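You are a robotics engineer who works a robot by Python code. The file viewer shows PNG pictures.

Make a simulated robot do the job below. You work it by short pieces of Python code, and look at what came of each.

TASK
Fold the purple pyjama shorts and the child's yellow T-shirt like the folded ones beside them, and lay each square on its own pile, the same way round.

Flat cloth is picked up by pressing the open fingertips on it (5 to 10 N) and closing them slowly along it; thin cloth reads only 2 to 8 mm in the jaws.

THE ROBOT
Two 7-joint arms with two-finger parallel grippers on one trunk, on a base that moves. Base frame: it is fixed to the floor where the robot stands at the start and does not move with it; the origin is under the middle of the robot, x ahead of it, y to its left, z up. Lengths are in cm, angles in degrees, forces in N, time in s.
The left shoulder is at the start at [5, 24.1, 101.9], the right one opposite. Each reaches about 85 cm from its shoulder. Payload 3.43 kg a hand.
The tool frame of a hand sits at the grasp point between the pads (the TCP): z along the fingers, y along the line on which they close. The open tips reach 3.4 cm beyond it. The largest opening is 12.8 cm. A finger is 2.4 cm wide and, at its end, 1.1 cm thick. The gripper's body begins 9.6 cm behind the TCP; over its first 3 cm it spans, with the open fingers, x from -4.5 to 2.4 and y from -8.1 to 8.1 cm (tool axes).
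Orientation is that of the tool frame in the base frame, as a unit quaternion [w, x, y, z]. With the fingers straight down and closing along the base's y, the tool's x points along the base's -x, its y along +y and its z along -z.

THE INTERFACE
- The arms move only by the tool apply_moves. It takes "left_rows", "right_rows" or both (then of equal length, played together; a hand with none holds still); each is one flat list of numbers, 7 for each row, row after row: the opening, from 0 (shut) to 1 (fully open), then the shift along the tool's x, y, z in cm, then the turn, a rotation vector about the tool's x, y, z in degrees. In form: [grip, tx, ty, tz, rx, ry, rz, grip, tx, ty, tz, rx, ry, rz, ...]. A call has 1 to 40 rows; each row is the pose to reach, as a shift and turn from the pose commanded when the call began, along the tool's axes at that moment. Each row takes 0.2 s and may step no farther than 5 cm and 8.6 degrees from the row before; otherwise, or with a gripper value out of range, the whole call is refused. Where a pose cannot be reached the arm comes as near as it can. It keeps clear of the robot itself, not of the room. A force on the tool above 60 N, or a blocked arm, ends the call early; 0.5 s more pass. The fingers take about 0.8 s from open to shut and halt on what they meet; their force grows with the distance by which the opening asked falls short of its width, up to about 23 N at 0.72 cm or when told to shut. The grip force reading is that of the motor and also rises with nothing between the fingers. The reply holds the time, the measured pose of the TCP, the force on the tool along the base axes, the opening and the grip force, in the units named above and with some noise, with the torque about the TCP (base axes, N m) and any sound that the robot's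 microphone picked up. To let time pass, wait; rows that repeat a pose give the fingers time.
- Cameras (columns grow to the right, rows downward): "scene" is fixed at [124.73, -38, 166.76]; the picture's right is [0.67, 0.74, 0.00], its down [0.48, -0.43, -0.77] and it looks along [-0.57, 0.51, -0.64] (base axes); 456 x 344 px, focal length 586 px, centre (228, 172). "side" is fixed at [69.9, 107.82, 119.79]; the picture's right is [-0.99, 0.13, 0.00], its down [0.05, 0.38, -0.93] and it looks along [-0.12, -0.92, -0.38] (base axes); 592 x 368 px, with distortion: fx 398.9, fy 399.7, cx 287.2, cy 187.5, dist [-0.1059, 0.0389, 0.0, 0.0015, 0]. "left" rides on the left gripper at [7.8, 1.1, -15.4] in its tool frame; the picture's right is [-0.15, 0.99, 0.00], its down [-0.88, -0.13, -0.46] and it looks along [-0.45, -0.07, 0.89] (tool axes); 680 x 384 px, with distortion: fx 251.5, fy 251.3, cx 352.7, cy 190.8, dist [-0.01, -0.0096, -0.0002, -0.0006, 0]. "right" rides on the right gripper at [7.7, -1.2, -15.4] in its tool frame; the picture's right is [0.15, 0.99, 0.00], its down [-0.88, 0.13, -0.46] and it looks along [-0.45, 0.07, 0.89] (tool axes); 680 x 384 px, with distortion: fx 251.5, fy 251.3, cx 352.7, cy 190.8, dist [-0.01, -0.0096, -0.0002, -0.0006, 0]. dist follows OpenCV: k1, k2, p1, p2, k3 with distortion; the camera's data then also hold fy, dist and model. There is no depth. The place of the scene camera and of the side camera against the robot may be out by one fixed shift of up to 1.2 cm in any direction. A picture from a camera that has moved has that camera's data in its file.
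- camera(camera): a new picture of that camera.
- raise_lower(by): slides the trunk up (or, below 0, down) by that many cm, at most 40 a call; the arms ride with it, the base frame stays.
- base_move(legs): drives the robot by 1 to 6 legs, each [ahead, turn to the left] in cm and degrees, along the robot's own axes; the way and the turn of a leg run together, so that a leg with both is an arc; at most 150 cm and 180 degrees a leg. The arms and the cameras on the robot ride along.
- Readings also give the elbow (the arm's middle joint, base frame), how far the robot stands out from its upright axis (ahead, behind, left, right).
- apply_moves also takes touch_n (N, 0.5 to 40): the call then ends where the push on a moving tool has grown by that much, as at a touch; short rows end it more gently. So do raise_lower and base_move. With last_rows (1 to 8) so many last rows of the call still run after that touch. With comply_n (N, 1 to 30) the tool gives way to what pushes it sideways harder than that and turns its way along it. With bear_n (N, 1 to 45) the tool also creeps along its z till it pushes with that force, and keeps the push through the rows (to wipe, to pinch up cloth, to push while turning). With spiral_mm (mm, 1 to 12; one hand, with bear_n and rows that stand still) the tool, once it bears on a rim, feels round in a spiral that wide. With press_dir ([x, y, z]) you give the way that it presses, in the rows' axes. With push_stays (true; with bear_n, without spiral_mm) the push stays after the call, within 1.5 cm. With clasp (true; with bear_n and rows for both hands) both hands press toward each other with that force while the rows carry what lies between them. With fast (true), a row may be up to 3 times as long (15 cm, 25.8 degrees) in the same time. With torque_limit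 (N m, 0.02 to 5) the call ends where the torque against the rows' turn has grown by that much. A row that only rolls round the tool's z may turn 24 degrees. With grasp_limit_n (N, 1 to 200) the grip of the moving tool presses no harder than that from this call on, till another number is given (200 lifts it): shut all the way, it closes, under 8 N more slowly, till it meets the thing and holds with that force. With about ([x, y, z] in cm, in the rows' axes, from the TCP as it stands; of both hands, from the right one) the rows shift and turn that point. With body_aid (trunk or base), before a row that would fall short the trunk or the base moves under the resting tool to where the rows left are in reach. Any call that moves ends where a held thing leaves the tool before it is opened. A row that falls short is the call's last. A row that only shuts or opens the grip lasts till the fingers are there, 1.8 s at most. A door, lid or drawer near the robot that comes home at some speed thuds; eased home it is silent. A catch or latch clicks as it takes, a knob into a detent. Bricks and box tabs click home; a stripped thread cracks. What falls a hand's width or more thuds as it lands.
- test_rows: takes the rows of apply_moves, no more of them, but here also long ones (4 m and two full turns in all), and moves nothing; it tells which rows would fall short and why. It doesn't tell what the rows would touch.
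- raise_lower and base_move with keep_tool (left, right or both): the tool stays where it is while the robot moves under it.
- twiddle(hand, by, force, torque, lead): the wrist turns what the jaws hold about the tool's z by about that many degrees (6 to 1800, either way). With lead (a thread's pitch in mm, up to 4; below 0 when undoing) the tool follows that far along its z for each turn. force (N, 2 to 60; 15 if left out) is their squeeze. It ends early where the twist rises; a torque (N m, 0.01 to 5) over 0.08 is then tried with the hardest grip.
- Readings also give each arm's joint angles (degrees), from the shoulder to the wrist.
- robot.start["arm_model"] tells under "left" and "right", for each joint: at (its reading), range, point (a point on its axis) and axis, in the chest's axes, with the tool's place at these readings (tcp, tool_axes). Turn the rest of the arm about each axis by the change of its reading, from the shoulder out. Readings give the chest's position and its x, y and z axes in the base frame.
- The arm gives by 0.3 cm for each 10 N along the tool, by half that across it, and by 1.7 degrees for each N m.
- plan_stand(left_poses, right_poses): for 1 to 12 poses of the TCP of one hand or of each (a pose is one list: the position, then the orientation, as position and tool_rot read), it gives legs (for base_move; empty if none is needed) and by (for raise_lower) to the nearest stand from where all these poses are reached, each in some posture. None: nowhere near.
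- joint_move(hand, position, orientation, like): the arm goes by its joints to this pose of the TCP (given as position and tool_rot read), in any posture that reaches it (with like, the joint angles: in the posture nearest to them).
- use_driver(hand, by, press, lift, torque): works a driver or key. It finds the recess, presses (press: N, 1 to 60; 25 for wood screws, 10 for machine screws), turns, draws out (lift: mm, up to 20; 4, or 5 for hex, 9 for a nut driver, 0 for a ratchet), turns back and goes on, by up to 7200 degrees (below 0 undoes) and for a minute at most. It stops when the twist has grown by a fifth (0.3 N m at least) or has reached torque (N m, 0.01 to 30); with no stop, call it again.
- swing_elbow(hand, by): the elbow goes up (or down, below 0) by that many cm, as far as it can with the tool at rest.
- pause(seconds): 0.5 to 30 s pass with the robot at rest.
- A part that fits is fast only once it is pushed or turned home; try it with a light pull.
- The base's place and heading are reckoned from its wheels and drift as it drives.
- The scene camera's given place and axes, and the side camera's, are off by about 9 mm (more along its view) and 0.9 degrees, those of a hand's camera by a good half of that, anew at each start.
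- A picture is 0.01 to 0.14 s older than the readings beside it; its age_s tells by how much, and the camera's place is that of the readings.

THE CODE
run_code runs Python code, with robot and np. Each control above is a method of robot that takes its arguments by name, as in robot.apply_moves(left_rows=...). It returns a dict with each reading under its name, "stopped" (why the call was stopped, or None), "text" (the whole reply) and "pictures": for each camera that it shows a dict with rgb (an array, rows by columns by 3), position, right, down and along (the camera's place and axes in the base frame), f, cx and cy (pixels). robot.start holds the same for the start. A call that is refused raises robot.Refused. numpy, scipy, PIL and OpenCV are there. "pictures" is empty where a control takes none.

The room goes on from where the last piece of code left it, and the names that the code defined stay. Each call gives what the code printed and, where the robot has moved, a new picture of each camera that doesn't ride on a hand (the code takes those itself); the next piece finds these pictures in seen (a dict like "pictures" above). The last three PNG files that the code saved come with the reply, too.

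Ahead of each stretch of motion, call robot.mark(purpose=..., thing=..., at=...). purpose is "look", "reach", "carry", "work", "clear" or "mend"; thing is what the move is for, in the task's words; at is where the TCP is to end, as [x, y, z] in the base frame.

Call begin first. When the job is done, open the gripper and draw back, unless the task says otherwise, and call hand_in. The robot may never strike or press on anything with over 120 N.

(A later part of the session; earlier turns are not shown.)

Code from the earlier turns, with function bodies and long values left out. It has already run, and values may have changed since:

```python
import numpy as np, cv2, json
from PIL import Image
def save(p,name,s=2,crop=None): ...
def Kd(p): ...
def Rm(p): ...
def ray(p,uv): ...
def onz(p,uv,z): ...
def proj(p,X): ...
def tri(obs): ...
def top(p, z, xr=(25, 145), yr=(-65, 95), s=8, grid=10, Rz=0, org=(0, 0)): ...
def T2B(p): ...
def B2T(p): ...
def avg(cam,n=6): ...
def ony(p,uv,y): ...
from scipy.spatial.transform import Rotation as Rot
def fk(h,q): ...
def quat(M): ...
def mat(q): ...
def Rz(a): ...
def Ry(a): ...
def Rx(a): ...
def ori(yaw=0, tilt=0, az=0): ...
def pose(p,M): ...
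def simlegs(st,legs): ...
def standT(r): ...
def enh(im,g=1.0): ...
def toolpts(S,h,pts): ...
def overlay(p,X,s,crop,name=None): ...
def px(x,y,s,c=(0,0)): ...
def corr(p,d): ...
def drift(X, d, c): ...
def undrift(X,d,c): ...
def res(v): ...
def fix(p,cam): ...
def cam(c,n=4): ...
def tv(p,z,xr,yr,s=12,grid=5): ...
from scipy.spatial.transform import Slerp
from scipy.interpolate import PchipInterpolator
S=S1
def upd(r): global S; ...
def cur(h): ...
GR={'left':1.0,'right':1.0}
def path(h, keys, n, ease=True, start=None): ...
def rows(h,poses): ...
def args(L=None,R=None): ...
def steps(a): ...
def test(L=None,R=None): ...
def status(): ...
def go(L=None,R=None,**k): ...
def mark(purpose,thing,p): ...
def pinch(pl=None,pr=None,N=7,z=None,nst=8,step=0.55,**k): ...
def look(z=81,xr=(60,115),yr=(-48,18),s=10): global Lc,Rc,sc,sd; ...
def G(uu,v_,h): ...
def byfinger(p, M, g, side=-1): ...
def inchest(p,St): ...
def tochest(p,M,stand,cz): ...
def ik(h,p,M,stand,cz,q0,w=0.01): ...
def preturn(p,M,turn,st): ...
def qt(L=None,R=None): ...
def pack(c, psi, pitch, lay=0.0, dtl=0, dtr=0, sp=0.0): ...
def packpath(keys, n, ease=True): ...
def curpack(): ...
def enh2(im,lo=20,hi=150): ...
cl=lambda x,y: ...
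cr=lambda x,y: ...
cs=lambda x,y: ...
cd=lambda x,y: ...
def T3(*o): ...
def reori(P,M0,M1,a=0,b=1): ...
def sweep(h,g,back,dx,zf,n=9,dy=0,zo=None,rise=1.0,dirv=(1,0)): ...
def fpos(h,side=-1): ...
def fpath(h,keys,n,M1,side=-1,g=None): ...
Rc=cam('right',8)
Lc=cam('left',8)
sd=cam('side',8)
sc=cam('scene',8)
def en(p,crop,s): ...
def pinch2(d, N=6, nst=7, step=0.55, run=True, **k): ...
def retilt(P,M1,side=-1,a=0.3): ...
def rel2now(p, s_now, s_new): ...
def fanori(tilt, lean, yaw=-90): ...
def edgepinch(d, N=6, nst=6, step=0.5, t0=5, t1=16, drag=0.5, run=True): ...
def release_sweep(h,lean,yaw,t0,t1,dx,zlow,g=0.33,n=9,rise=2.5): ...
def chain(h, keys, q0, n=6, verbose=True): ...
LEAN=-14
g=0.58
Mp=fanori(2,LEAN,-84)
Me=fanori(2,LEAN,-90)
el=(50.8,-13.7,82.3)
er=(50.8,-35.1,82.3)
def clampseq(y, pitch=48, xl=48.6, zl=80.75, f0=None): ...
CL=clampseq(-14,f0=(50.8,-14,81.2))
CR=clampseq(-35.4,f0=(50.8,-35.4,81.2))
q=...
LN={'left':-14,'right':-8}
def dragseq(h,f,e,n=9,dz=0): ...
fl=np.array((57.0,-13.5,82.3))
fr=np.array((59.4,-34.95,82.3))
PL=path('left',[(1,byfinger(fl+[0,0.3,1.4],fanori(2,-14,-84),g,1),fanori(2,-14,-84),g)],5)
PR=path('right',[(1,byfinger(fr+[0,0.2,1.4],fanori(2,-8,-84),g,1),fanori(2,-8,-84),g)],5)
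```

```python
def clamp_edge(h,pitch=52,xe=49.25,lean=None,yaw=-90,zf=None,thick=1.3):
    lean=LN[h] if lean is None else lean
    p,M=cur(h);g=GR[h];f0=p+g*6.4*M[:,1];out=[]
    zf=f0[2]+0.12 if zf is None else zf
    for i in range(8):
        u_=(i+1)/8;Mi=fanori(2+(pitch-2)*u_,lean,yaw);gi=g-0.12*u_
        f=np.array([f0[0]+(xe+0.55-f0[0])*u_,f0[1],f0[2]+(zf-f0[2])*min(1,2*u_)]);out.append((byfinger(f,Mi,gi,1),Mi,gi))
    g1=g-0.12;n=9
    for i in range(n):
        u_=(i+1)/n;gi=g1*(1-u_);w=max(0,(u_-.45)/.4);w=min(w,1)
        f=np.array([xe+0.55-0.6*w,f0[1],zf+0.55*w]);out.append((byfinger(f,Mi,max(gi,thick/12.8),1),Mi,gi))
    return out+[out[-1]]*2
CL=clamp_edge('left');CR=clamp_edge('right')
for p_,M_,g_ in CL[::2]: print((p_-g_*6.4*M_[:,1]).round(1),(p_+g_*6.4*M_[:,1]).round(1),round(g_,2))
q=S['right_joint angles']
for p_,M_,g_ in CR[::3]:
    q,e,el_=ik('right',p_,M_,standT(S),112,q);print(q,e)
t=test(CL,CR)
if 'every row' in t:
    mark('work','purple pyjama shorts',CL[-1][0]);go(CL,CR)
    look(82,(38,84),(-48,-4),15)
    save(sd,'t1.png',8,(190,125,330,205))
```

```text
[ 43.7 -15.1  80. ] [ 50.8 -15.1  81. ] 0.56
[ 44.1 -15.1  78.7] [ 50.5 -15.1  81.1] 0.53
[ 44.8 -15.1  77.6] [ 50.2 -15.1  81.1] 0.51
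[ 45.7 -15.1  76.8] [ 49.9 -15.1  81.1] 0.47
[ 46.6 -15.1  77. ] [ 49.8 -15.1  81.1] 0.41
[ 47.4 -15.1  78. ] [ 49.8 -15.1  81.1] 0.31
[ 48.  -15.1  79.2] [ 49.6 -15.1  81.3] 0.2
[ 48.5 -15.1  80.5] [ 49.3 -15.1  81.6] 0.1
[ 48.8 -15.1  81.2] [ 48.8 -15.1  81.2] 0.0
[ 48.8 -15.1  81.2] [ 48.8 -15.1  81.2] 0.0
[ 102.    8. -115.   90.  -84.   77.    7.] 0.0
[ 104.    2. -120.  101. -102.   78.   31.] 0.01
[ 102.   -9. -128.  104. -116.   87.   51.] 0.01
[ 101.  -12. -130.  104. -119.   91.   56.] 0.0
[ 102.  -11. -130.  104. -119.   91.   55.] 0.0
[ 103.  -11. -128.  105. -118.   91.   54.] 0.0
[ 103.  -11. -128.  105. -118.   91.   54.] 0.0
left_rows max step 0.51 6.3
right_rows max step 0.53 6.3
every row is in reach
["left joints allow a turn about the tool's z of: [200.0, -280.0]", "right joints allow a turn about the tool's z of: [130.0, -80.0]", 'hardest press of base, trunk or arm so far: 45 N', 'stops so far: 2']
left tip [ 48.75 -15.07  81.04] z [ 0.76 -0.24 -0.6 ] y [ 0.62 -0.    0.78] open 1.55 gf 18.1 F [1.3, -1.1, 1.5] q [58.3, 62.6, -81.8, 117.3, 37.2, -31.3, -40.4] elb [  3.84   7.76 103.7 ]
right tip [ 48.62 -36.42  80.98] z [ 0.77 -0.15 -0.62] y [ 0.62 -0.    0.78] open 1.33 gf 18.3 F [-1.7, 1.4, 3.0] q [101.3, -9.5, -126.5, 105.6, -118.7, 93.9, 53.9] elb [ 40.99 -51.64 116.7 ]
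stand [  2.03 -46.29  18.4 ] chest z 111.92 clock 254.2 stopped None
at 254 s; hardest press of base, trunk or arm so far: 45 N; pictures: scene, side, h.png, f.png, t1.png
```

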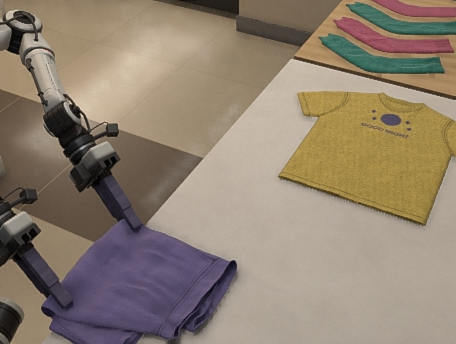

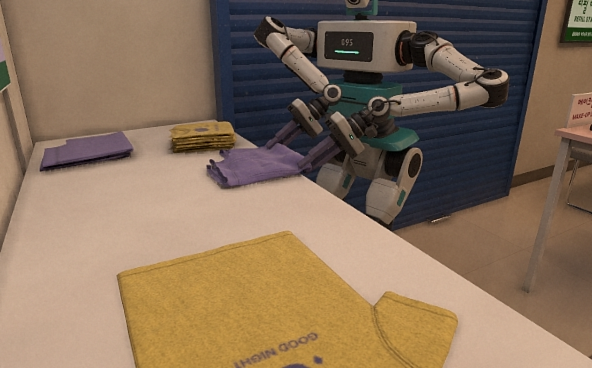

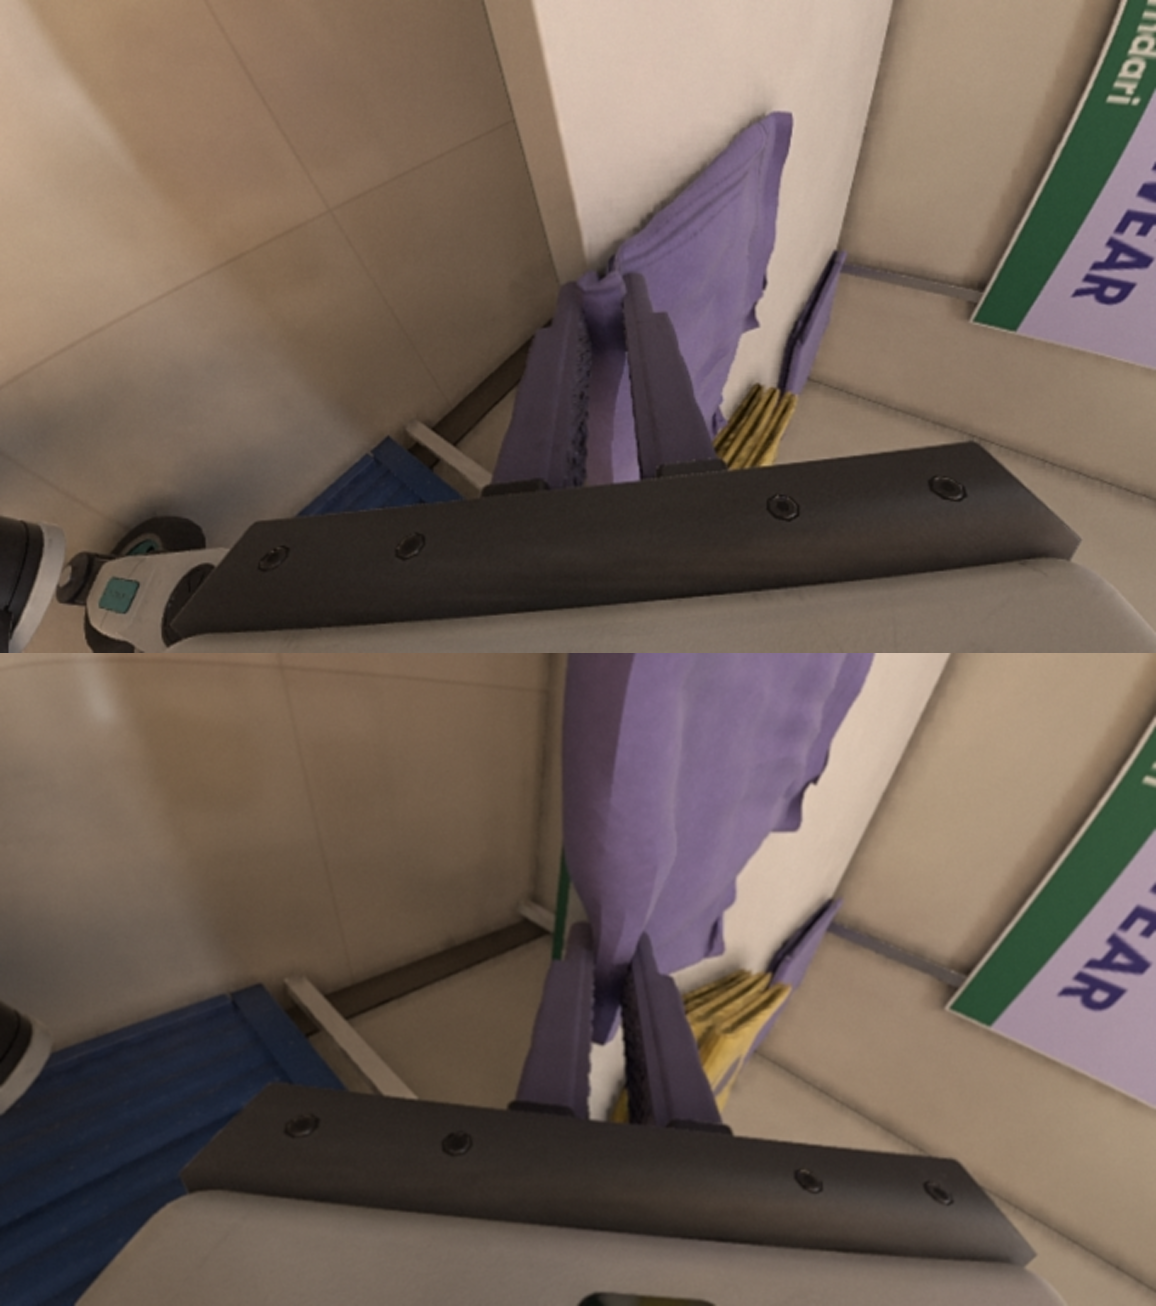

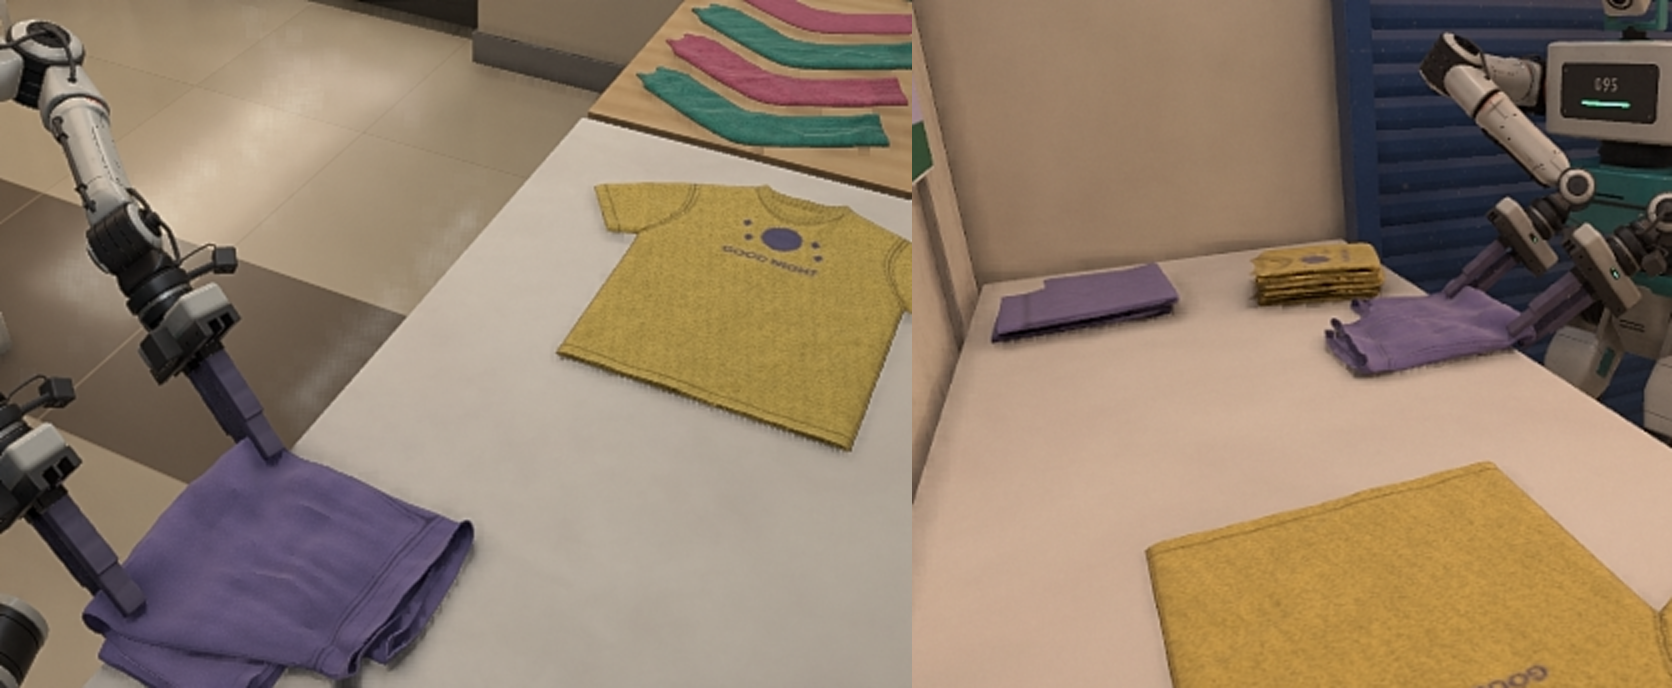

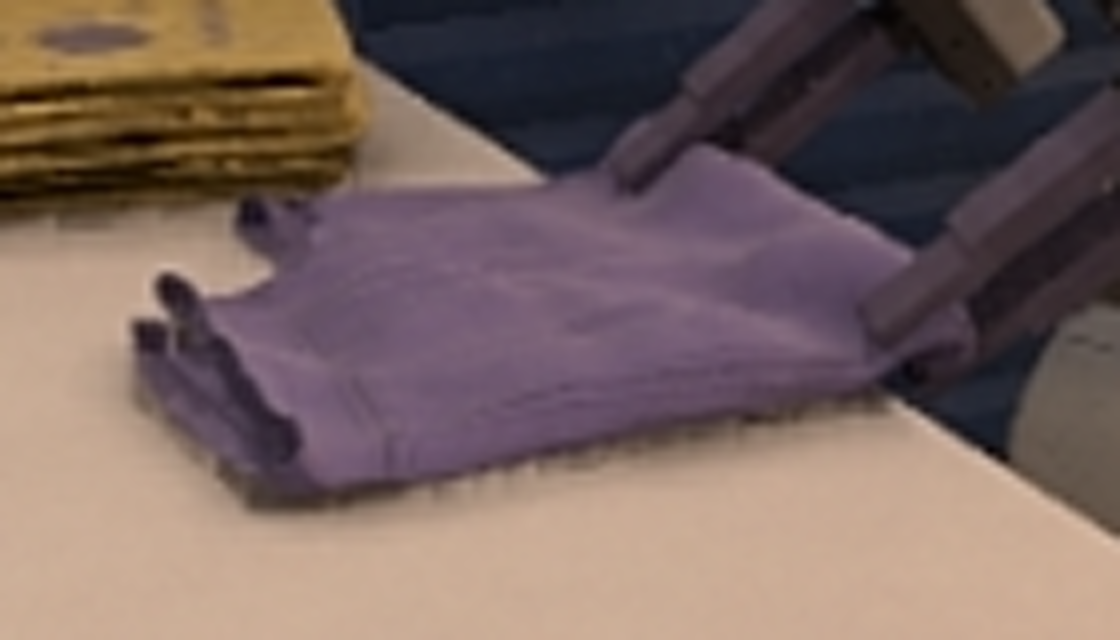

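```python
pl,ML=cur('left');pr,MR=cur('right')
SEP=pl-pr;print(SEP)
def both(keys,n,ease=True):
    # keys: (t, centre xyz, yaw, pitch); rigid two-hand pose
    kl=[];kr=[]
    for t_,c,yaw_,pit in keys:
        o=Rz(yaw_)@np.array([0,HS/2,0])
        kl.append((t_,np.array(c)+o,fanori(pit,LN['left'],-90+yaw_),0));kr.append((t_,np.array(c)-o,fanori(pit,LN['right'],-90+yaw_),0))
    return path('left',kl,n,ease),path('right',kr,n,ease)
HS=21.5
PL,PR=both([(.25,(50.5,-25.8,89),0,52),(.5,(55.5,-26.3,98.5),1,52),(.75,(60.5,-27.5,105),4,52),(1,(62.5,-29,111),8,52)],22)
t=test(PL,PR)
if 'every row' in t:
    mark('carry','purple pyjama shorts',(95,-67,85));go(PL,PR)
    look(82,(38,84),(-48,-4),15)
    save(sd,'t1.png',6,(170,50,330,200))
```

```text
[ 0.13 21.35  0.06]
left_rows max step 2.48 0.8
right_rows max step 2.52 0.8
every row is in reach
["left joints allow a turn about the tool's z of: [130.0, -260.0]", "right joints allow a turn about the tool's z of: [190.0, -170.0]", 'hardest press of base, trunk or arm so far: 45 N', 'stops so far: 2']
left tip [ 61.08 -18.51 110.89] z [ 0.79 -0.13 -0.6 ] y [0.61 0.08 0.78] open 1.52 gf 18.0 F [0.2, -1.8, 0.4] q [97.0, 36.8, -71.9, 96.0, 69.6, -66.5, -45.5] elb [ 18.21   2.51 115.9 ]
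right tip [ 64.11 -39.62 110.81] z [ 0.79 -0.02 -0.61] y [0.61 0.09 0.79] open 1.3 gf 17.6 F [-2.7, 2.0, -1.0] q [128.9, 20.7, -109.5, 98.5, -107.2, 84.8, -0.1] elb [ 39.95 -68.79 130.2 ]
stand [  2.03 -46.29  18.4 ] chest z 112.09 clock 259.3 stopped None
at 261 s; hardest press of base, trunk or arm so far: 45 N; pictures: scene, side, h.png, f.png, t1.png
```

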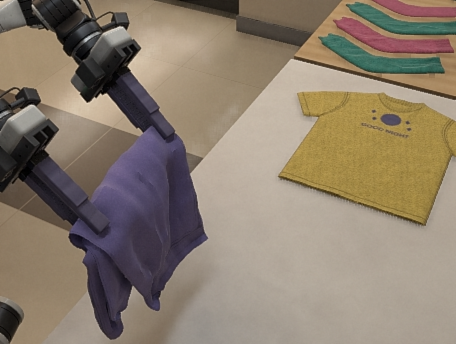

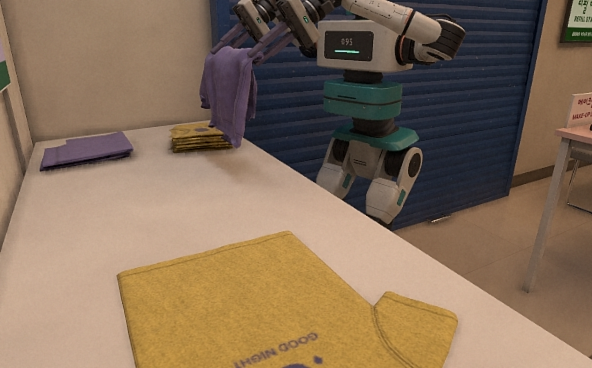

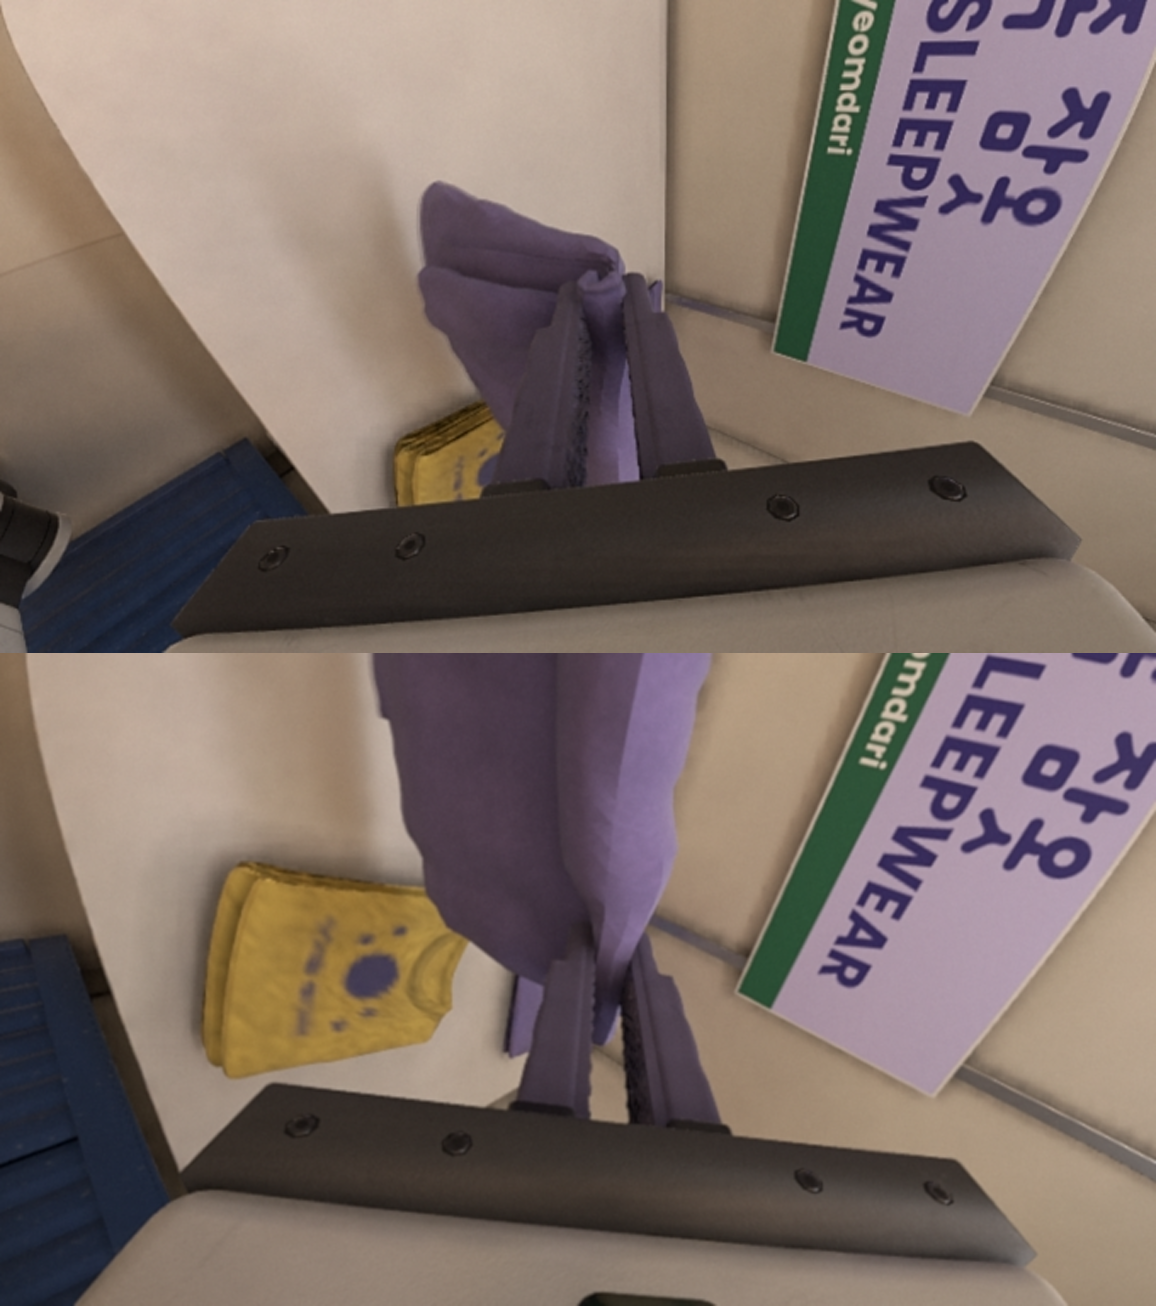

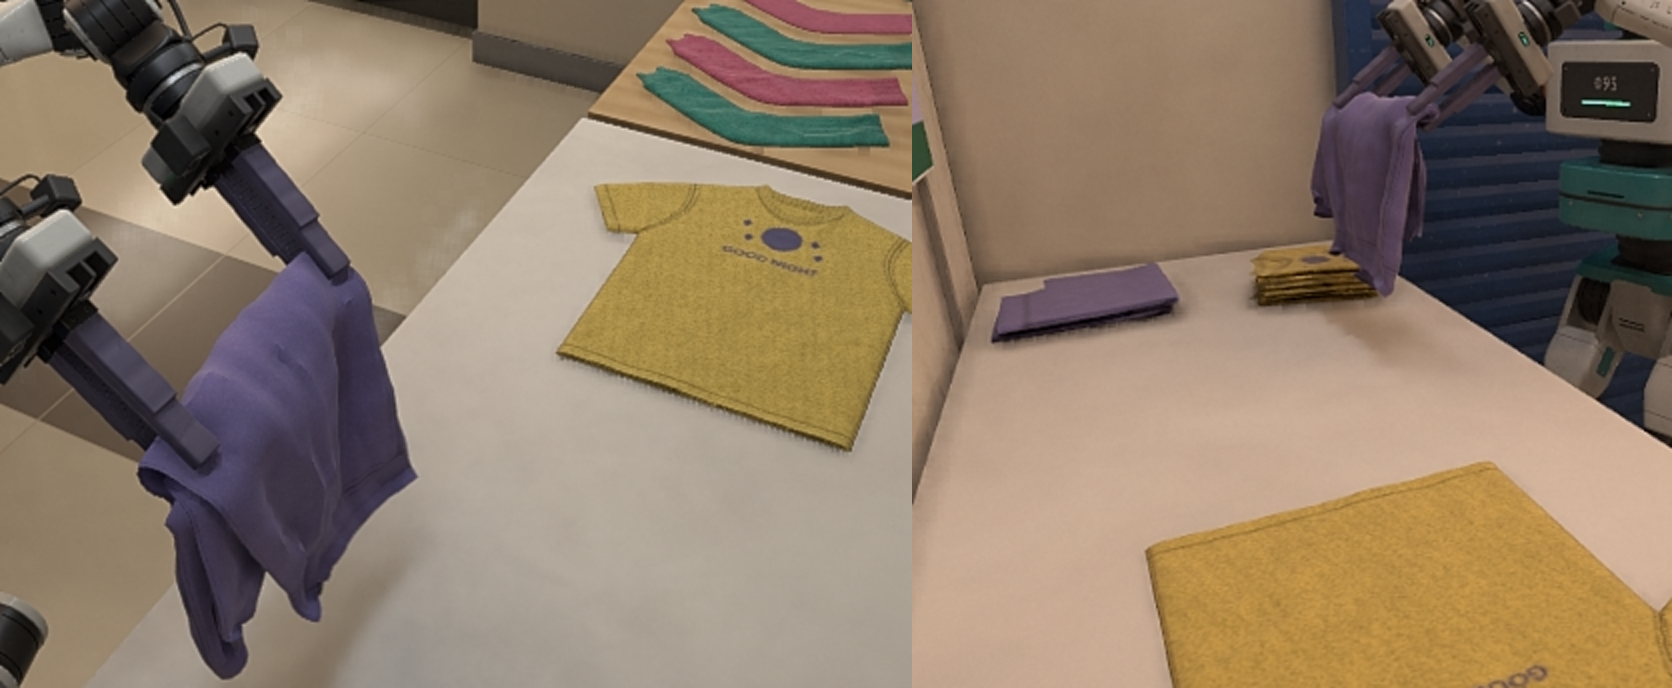

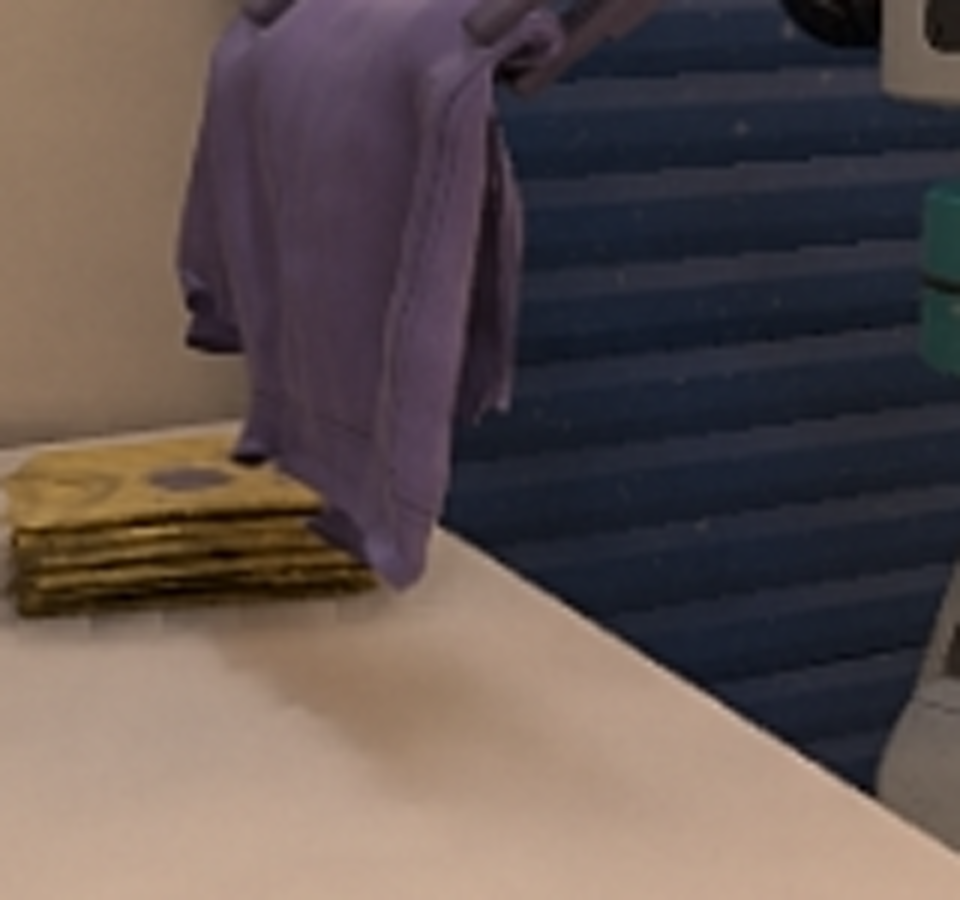

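```python
st=standT(S);lg=[[20.5,0],[13,-26]];s2=simlegs(st,lg);print(s2)
mark('carry','purple pyjama shorts',(95,-67,85))
r=upd(robot.base_move(legs=lg));status()
look(82.6,(70,125),(-92,-35),12)
```

```text
[ 34.32 -38.61  -7.6 ]
left tip [100.24 -39.76 110.86] z [ 0.65 -0.47 -0.6 ] y [ 0.59 -0.2   0.78] open 1.52 gf 17.5 F [0.7, -0.3, 0.6] q [96.9, 36.8, -71.8, 96.0, 69.6, -66.4, -45.5] elb [ 71.13  -1.89 115.8 ]
right tip [ 93.62 -59.97 110.79] z [ 0.69 -0.37 -0.62] y [ 0.59 -0.19  0.78] open 1.3 gf 18.1 F [-2.1, 2.1, -2.7] q [128.8, 20.5, -109.4, 98.1, -106.9, 84.8, -0.7] elb [ 59.07 -75.32 130.2 ]
stand [ 34.75 -38.51  -7.7 ] chest z 112.09 clock 264.5 stopped None
at 267 s; hardest press of base, trunk or arm so far: 45 N; pictures: scene, side, h.png, f.png, t1.png
```

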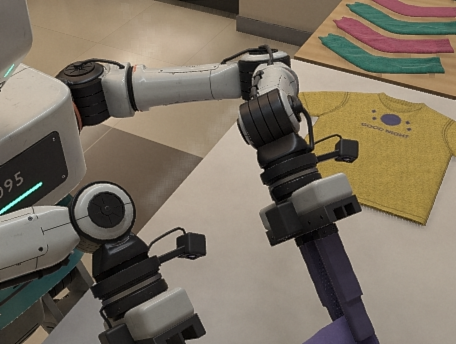

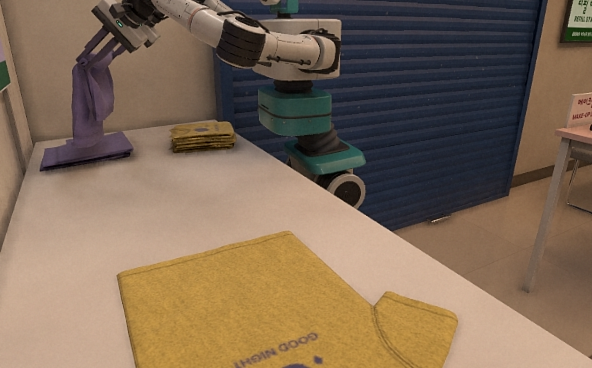

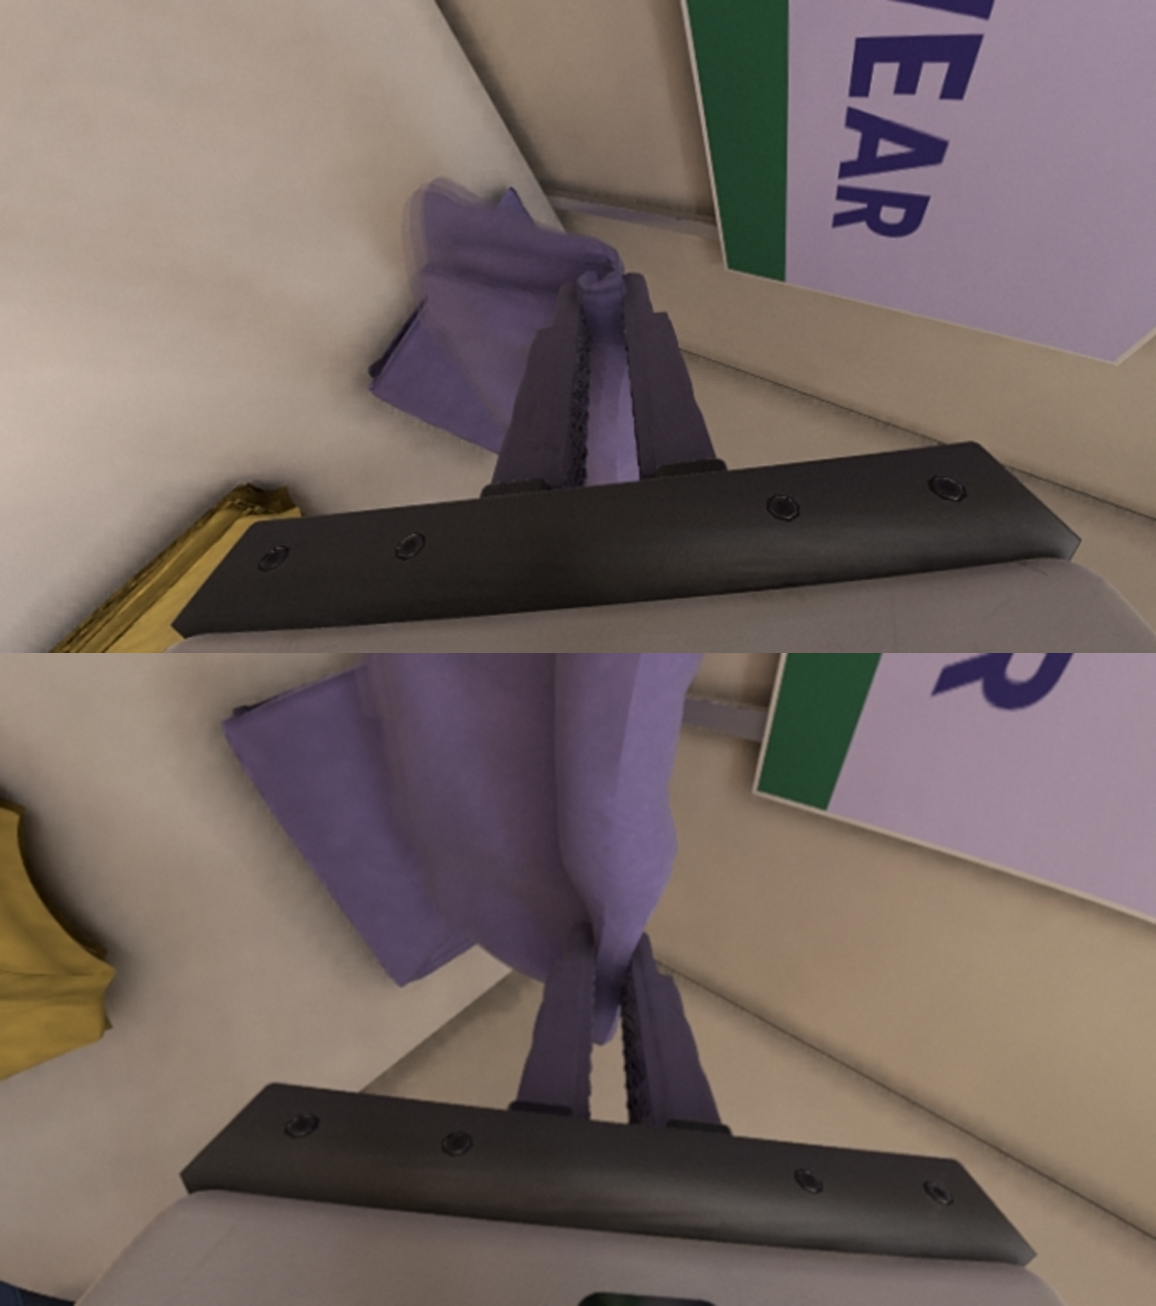

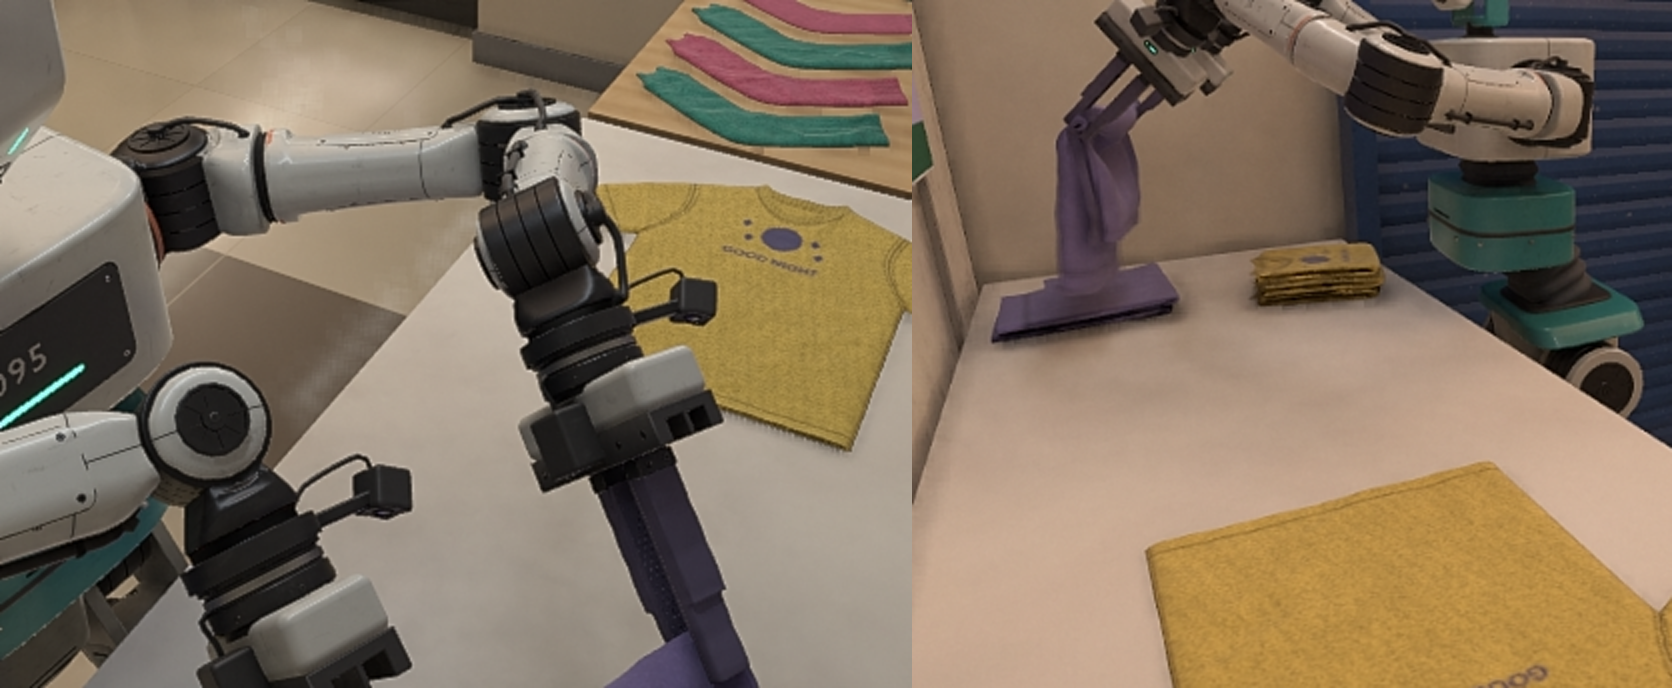

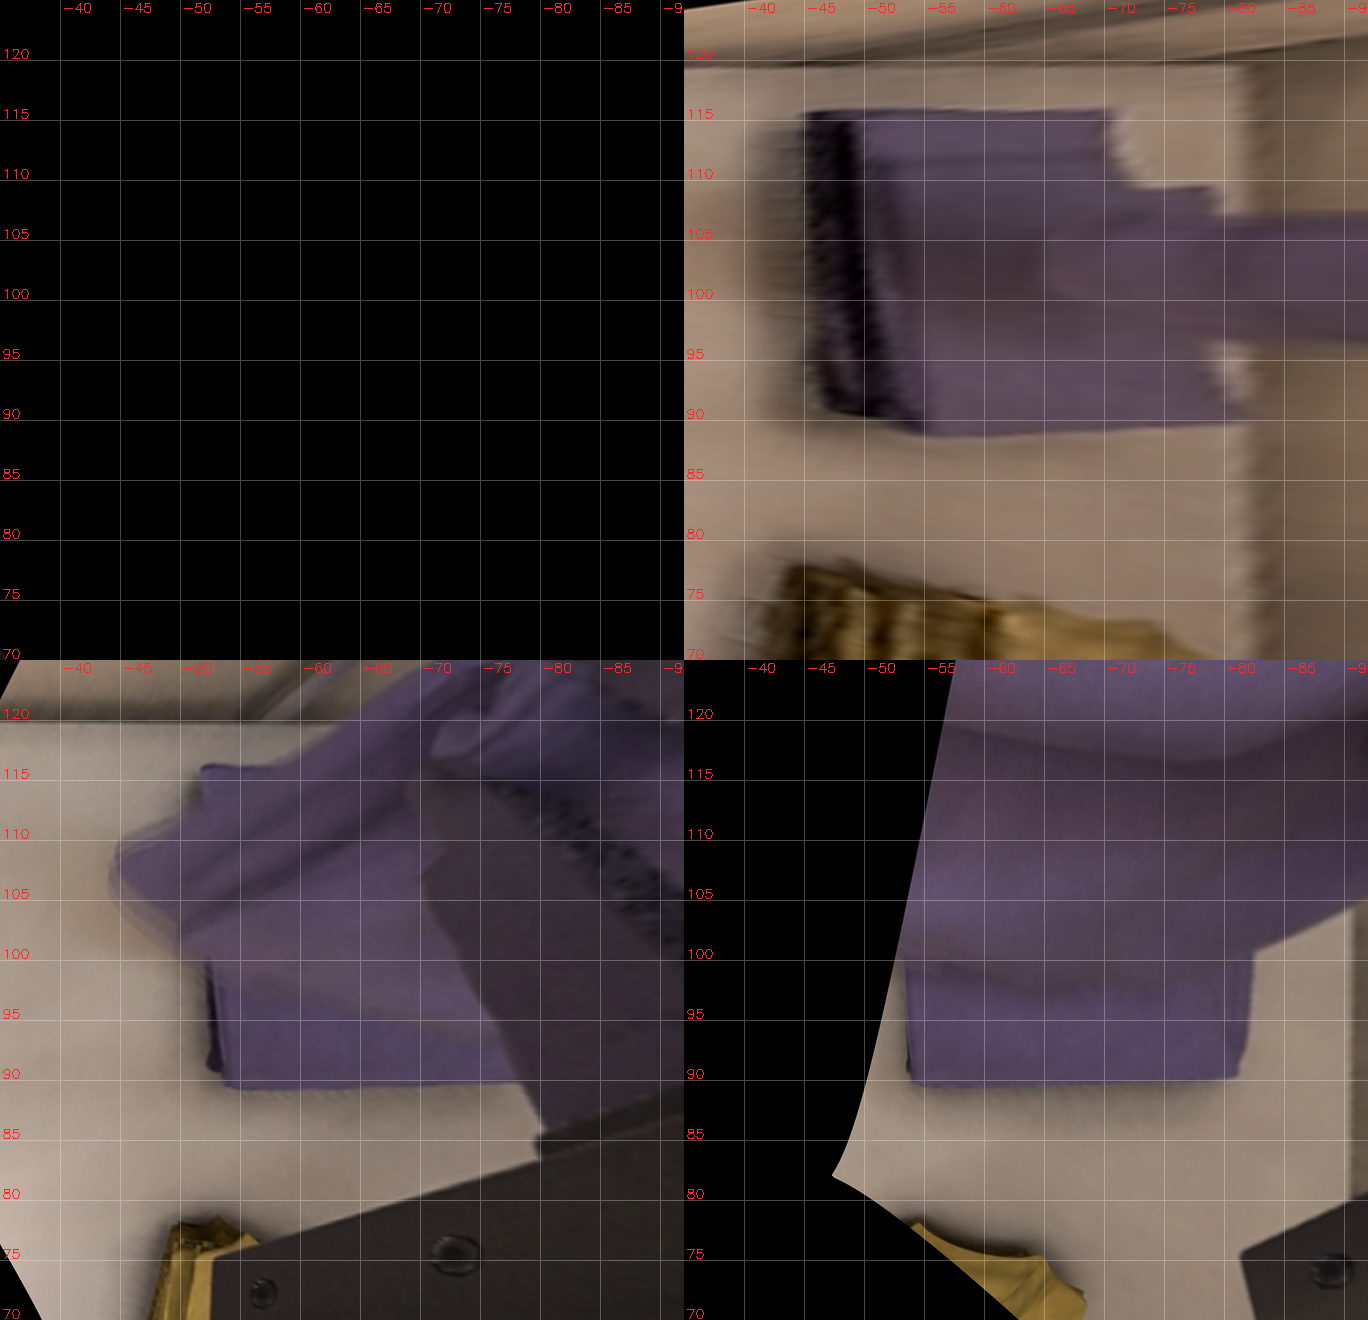

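```python
YW=2.7
PL,PR=both([(.55,(105,-62,110.5),-3,60),(1,(111.3,-66.1,108),YW,66)],20)
st=standT(S)
def ikpath(h,P,every=4,st=None,q=None,cz=None):
    q=np.array(S[h+'_joint angles']) if q is None else q;st=standT(S) if st is None else st;cz=S['chest position'][2] if cz is None else cz
    for i,(p_,M_,g_) in enumerate(P):
        q,e,el=ik(h,p_,M_,st,cz,q)
        if i%every==every-1 or i==len(P)-1: print(' ',h,p_.round(0),q,e,el)
    return q
def rigid(c,yaw_,pit,g=0):
    o=Rz(yaw_)@np.array([0,HS/2,0]);return (np.array(c)+o,fanori(pit,LN['left'],-90+yaw_),g),(np.array(c)-o,fanori(pit,LN['right'],-90+yaw_),g)
dn=[rigid((113.5-19*u_,-66-0.9*u_,104-19.5*u_),YW,66-20*u_) for u_ in np.linspace(0,1,10)]
ikpath('left',PL+[d_[0] for d_ in dn],3);ikpath('right',PR+[d_[1] for d_ in dn],3)
t=test(PL+[d_[0] for d_ in dn],PR+[d_[1] for d_ in dn])
```

```text
left [101. -43. 111.] [ 97.  30. -74.  91.  63. -66. -40.] 0.0 [ 72.  -5. 116.]
  left [103. -46. 111.] [ 98.  23. -76.  87.  56. -67. -33.] 0.0 [ 73.  -9. 117.]
  left [104. -50. 111.] [ 98.  14. -79.  80.  48. -67. -26.] 0.0 [ 74. -14. 117.]
  left [106. -52. 110.] [ 98.   7. -81.  71.  43. -66. -21.] 0.0 [ 74. -17. 117.]
  left [108. -54. 110.] [ 97.   2. -83.  63.  39. -64. -19.] 0.0 [ 73. -20. 116.]
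  left [110. -55. 109.] [ 96.  -3. -84.  56.  35. -61. -18.] 0.0 [ 73. -23. 115.]
  left [113. -55. 104.] [ 91.  -7. -86.  45.  31. -53. -18.] 0.01 [ 72. -25. 113.]
  left [107. -56.  98.] [ 87.  -2. -87.  63.  30. -64. -10.] 0.0 [ 73. -22. 110.]
  left [100. -56.  91.] [ 82.   1. -89.  74.  30. -71.  -3.] 0.0 [ 73. -21. 108.]
  left [ 94. -56.  84.] [ 76.   1. -91.  82.  30. -75.   3.] 0.0 [ 73. -21. 105.]
  right [ 96. -63. 111.] [ 127.   25. -111.   96. -111.   78.   -7.] 0.0 [ 58. -78. 129.]
  right [ 99. -67. 111.] [ 125.   32. -113.   95. -116.   70.  -14.] 0.0 [ 57. -81. 127.]
  right [102. -71. 111.] [ 122.   36. -114.   90. -119.   59.  -22.] 0.0 [ 56. -83. 125.]
  right [106. -74. 110.] [ 119.   38. -114.   84. -120.   49.  -29.] 0.0 [ 57. -84. 124.]
  right [109. -76. 110.] [ 115.   38. -114.   77. -121.   41.  -33.] 0.0 [ 57. -84. 122.]
  right [111. -77. 109.] [ 112.   37. -114.   71. -121.   35.  -36.] 0.0 [ 58. -83. 121.]
  right [114. -77. 104.] [ 105.   32. -114.   61. -123.   28.  -35.] 0.0 [ 61. -81. 118.]
  right [108. -77.  98.] [ 105.   41. -116.   78. -130.   34.  -28.] 0.0 [ 58. -85. 117.]
  right [101. -77.  91.] [ 104.   48. -119.   91. -134.   38.  -24.] 0.0 [ 55. -88. 116.]
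  right [ 95. -78.  84.] [ 101.   54. -122.  100. -137.   41.  -22.] 0.0 [ 53. -89. 115.]
left_rows max step 4.57 2.2
right_rows max step 4.57 2.2
every row is in reach
at 267 s; hardest press of base, trunk or arm so far: 45 N; pictures: scene, side
```

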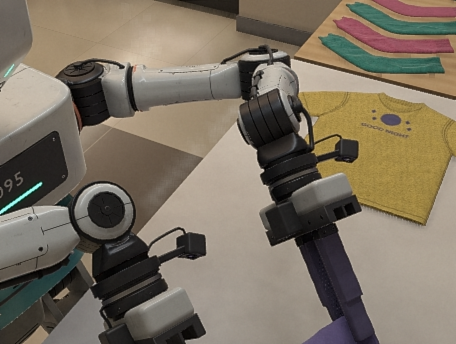

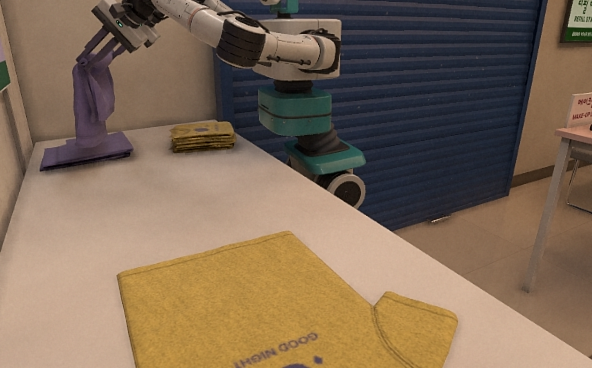

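```python
mark('carry','purple pyjama shorts',(95,-67,85))
r=upd(robot.swing_elbow(hand='right',by=7.5));status()
PL,PR=both([(.55,(105,-62,110.5),-3,60),(1,(111.3,-66.1,108),YW,66)],20)
ikpath('right',PR+[d_[1] for d_ in dn],3)
t=test(PL+[d_[0] for d_ in dn],PR+[d_[1] for d_ in dn])
```

```text
left tip [100.28 -39.78 110.88] z [ 0.65 -0.47 -0.6 ] y [ 0.59 -0.2   0.78] open 1.52 gf 18.3 F [0.5, -1.5, 0.4] q [96.9, 36.8, -71.8, 96.0, 69.6, -66.5, -45.5] elb [ 71.13  -1.89 115.8 ]
right tip [ 93.61 -59.97 110.75] z [ 0.69 -0.37 -0.62] y [ 0.59 -0.19  0.78] open 1.3 gf 17.8 F [-2.2, 1.5, -1.8] q [148.7, 8.2, -135.3, 98.2, -87.8, 61.5, 2.5] elb [ 53.65 -68.49 137.7 ]
stand [ 34.78 -38.51  -7.7 ] chest z 112.09 clock 268.1 stopped None
  right [ 96. -63. 111.] [ 146.   13. -139.   96.  -93.   56.   -1.] 0.0 [ 54. -71. 137.]
  right [ 99. -67. 111.] [ 144.   18. -142.   95. -100.   48.   -6.] 0.0 [ 54. -74. 135.]
  right [102. -71. 111.] [ 140.   24. -144.   90. -106.   40.  -11.] 0.0 [ 54. -77. 133.]
  right [106. -74. 110.] [ 136.   27. -144.   84. -109.   32.  -17.] 0.0 [ 55. -79. 131.]
  right [109. -76. 110.] [ 130.   27. -144.   77. -111.   26.  -20.] 0.0 [ 57. -79. 129.]
  right [111. -77. 109.] [ 126.   27. -144.   71. -112.   21.  -21.] 0.0 [ 58. -79. 127.]
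  right [114. -77. 104.] [ 116.   24. -141.   61. -118.   16.  -18.] 0.01 [ 61. -78. 123.]
  right [108. -77.  98.] [ 117.   33. -140.   79. -130.   24.  -10.] 0.01 [ 58. -82. 123.]
  right [101. -77.  91.] [ 118.   40. -142.   91. -136.   29.   -7.] 0.0 [ 56. -85. 122.]
  right [ 95. -78.  84.] [ 116.   45. -144.  100. -140.   33.   -5.] 0.0 [ 55. -87. 120.]
left_rows max step 4.57 2.2
right_rows max step 4.57 2.2
every row is in reach
at 269 s; hardest press of base, trunk or arm so far: 45 N; pictures: scene, side
```

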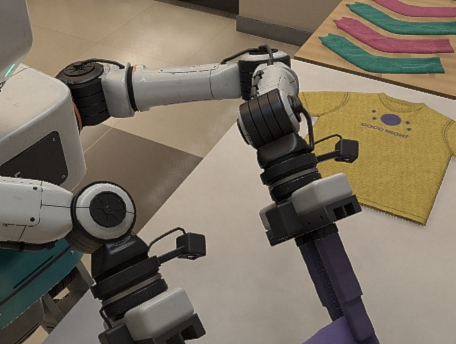

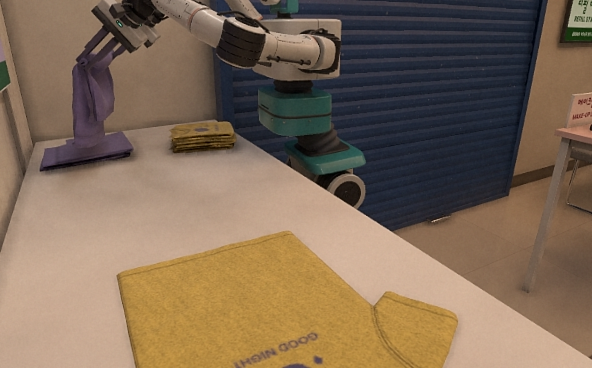

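```python
print(S['stands out'])
Rc=cam('right');Lc=cam('left')
# wall base line = table's right edge shadow line in right camera
for x,y in[(365,1088),(440,1028),(510,975)]:
    print('table right edge',B2T(onz(Rc,px(x,y-653,1.7),80.1)).round(1))
for endp,cz in((46,112),(30,112),(20,112),(30,120)):
    print('end pitch',endp,'cz',cz)
    dn=[rigid((113.5-19*u_,-66-0.9*u_,104-19.5*u_),YW,66-(66-endp)*u_) for u_ in np.linspace(0,1,10)]
    q=ikpath('right',PR,30,cz=cz);ikpath('right',[d_[1] for d_ in dn],5,q=q,cz=cz)
    q=ikpath('left',PL,30,cz=cz);ikpath('left',[d_[0] for d_ in dn],5,q=q,cz=cz)
```

```text
[66.0, 28.0, 48.0, 33.0]
table right edge [ 80.7 -93.5  80.1]
table right edge [ 92.2 -93.5  80.1]
table right edge [105.  -94.1  80.1]
end pitch 46 cz 112
  right [112. -77. 108.] [ 124.   26. -144.   68. -113.   18.  -21.] 0.0 [ 59. -79. 126.]
  right [106. -77.  95.] [ 118.   35. -141.   83. -132.   25.   -8.] 0.0 [ 58. -83. 123.]
  right [ 95. -78.  84.] [ 116.   45. -144.  100. -140.   33.   -5.] 0.0 [ 55. -87. 120.]
  left [111. -55. 108.] [ 96.  -5. -86.  52.  34. -59. -17.] 0.0 [ 73. -24. 115.]
  left [105. -56.  95.] [ 86.  -1. -89.  67.  31. -66.  -6.] 0.0 [ 73. -22. 110.]
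  left [ 94. -56.  84.] [ 77.   1. -92.  82.  31. -75.   4.] 0.0 [ 73. -21. 105.]
end pitch 30 cz 112
  right [112. -77. 108.] [ 124.   26. -144.   68. -113.   18.  -21.] 0.0 [ 59. -79. 126.]
  right [106. -77.  95.] [ 120.   31. -144.   77. -103.   25.  -32.] 0.0 [ 59. -81. 124.]
  right [ 95. -78.  84.] [ 118.   36. -144.   87.  -92.   36.  -45.] 0.0 [ 57. -83. 123.]
  left [111. -55. 108.] [ 96.  -5. -86.  52.  34. -59. -17.] 0.0 [ 73. -24. 115.]
  left [105. -56.  95.] [ 87.  -2. -86.  62.  40. -66. -13.] 0.0 [ 73. -22. 111.]
  left [ 94. -56.  84.] [ 80.  -0. -85.  71.  51. -73.  -9.] 0.0 [ 73. -21. 107.]
end pitch 20 cz 112
  right [112. -77. 108.] [ 124.   26. -144.   68. -113.   18.  -21.] 0.0 [ 59. -79. 126.]
  right [106. -77.  95.] [ 120.   29. -142.   73.  -89.   29.  -47.] 0.01 [ 59. -80. 124.]
  right [ 95. -78.  84.] [ 115.   31. -141.   75.  -74.   47.  -63.] 0.0 [ 60. -81. 122.]
  left [111. -55. 108.] [ 96.  -5. -86.  52.  34. -59. -17.] 0.0 [ 73. -24. 115.]
  left [105. -56.  95.] [ 89.  -3. -84.  58.  46. -66. -18.] 0.0 [ 73. -23. 111.]
  left [ 94. -56.  84.] [ 80.  -3. -79.  60.  61. -75. -19.] 0.0 [ 73. -23. 107.]
end pitch 30 cz 120
  right [112. -77. 108.] [ 114.   29. -139.   70. -140.   20.    1.] 0.0 [ 60. -80. 130.]
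  right [106. -77.  95.] [ 111.   30. -144.   75. -123.   22.  -14.] 0.01 [ 61. -81. 128.]
  right [ 95. -78.  84.] [ 107.   34. -144.   83. -103.   30.  -36.] 0.01 [ 60. -83. 126.]
  left [111. -55. 108.] [ 86.  -4. -86.  54.  23. -57. -12.] 0.0 [ 73. -24. 118.]
  left [105. -56.  95.] [ 78.  -3. -86.  60.  31. -62. -11.] 0.0 [ 72. -23. 114.]
  left [ 94. -56.  84.] [ 69.  -2. -84.  66.  42. -68. -10.] 0.0 [ 71. -22. 109.]
at 269 s; hardest press of base, trunk or arm so far: 45 N; pictures: none, as the robot has not moved
```

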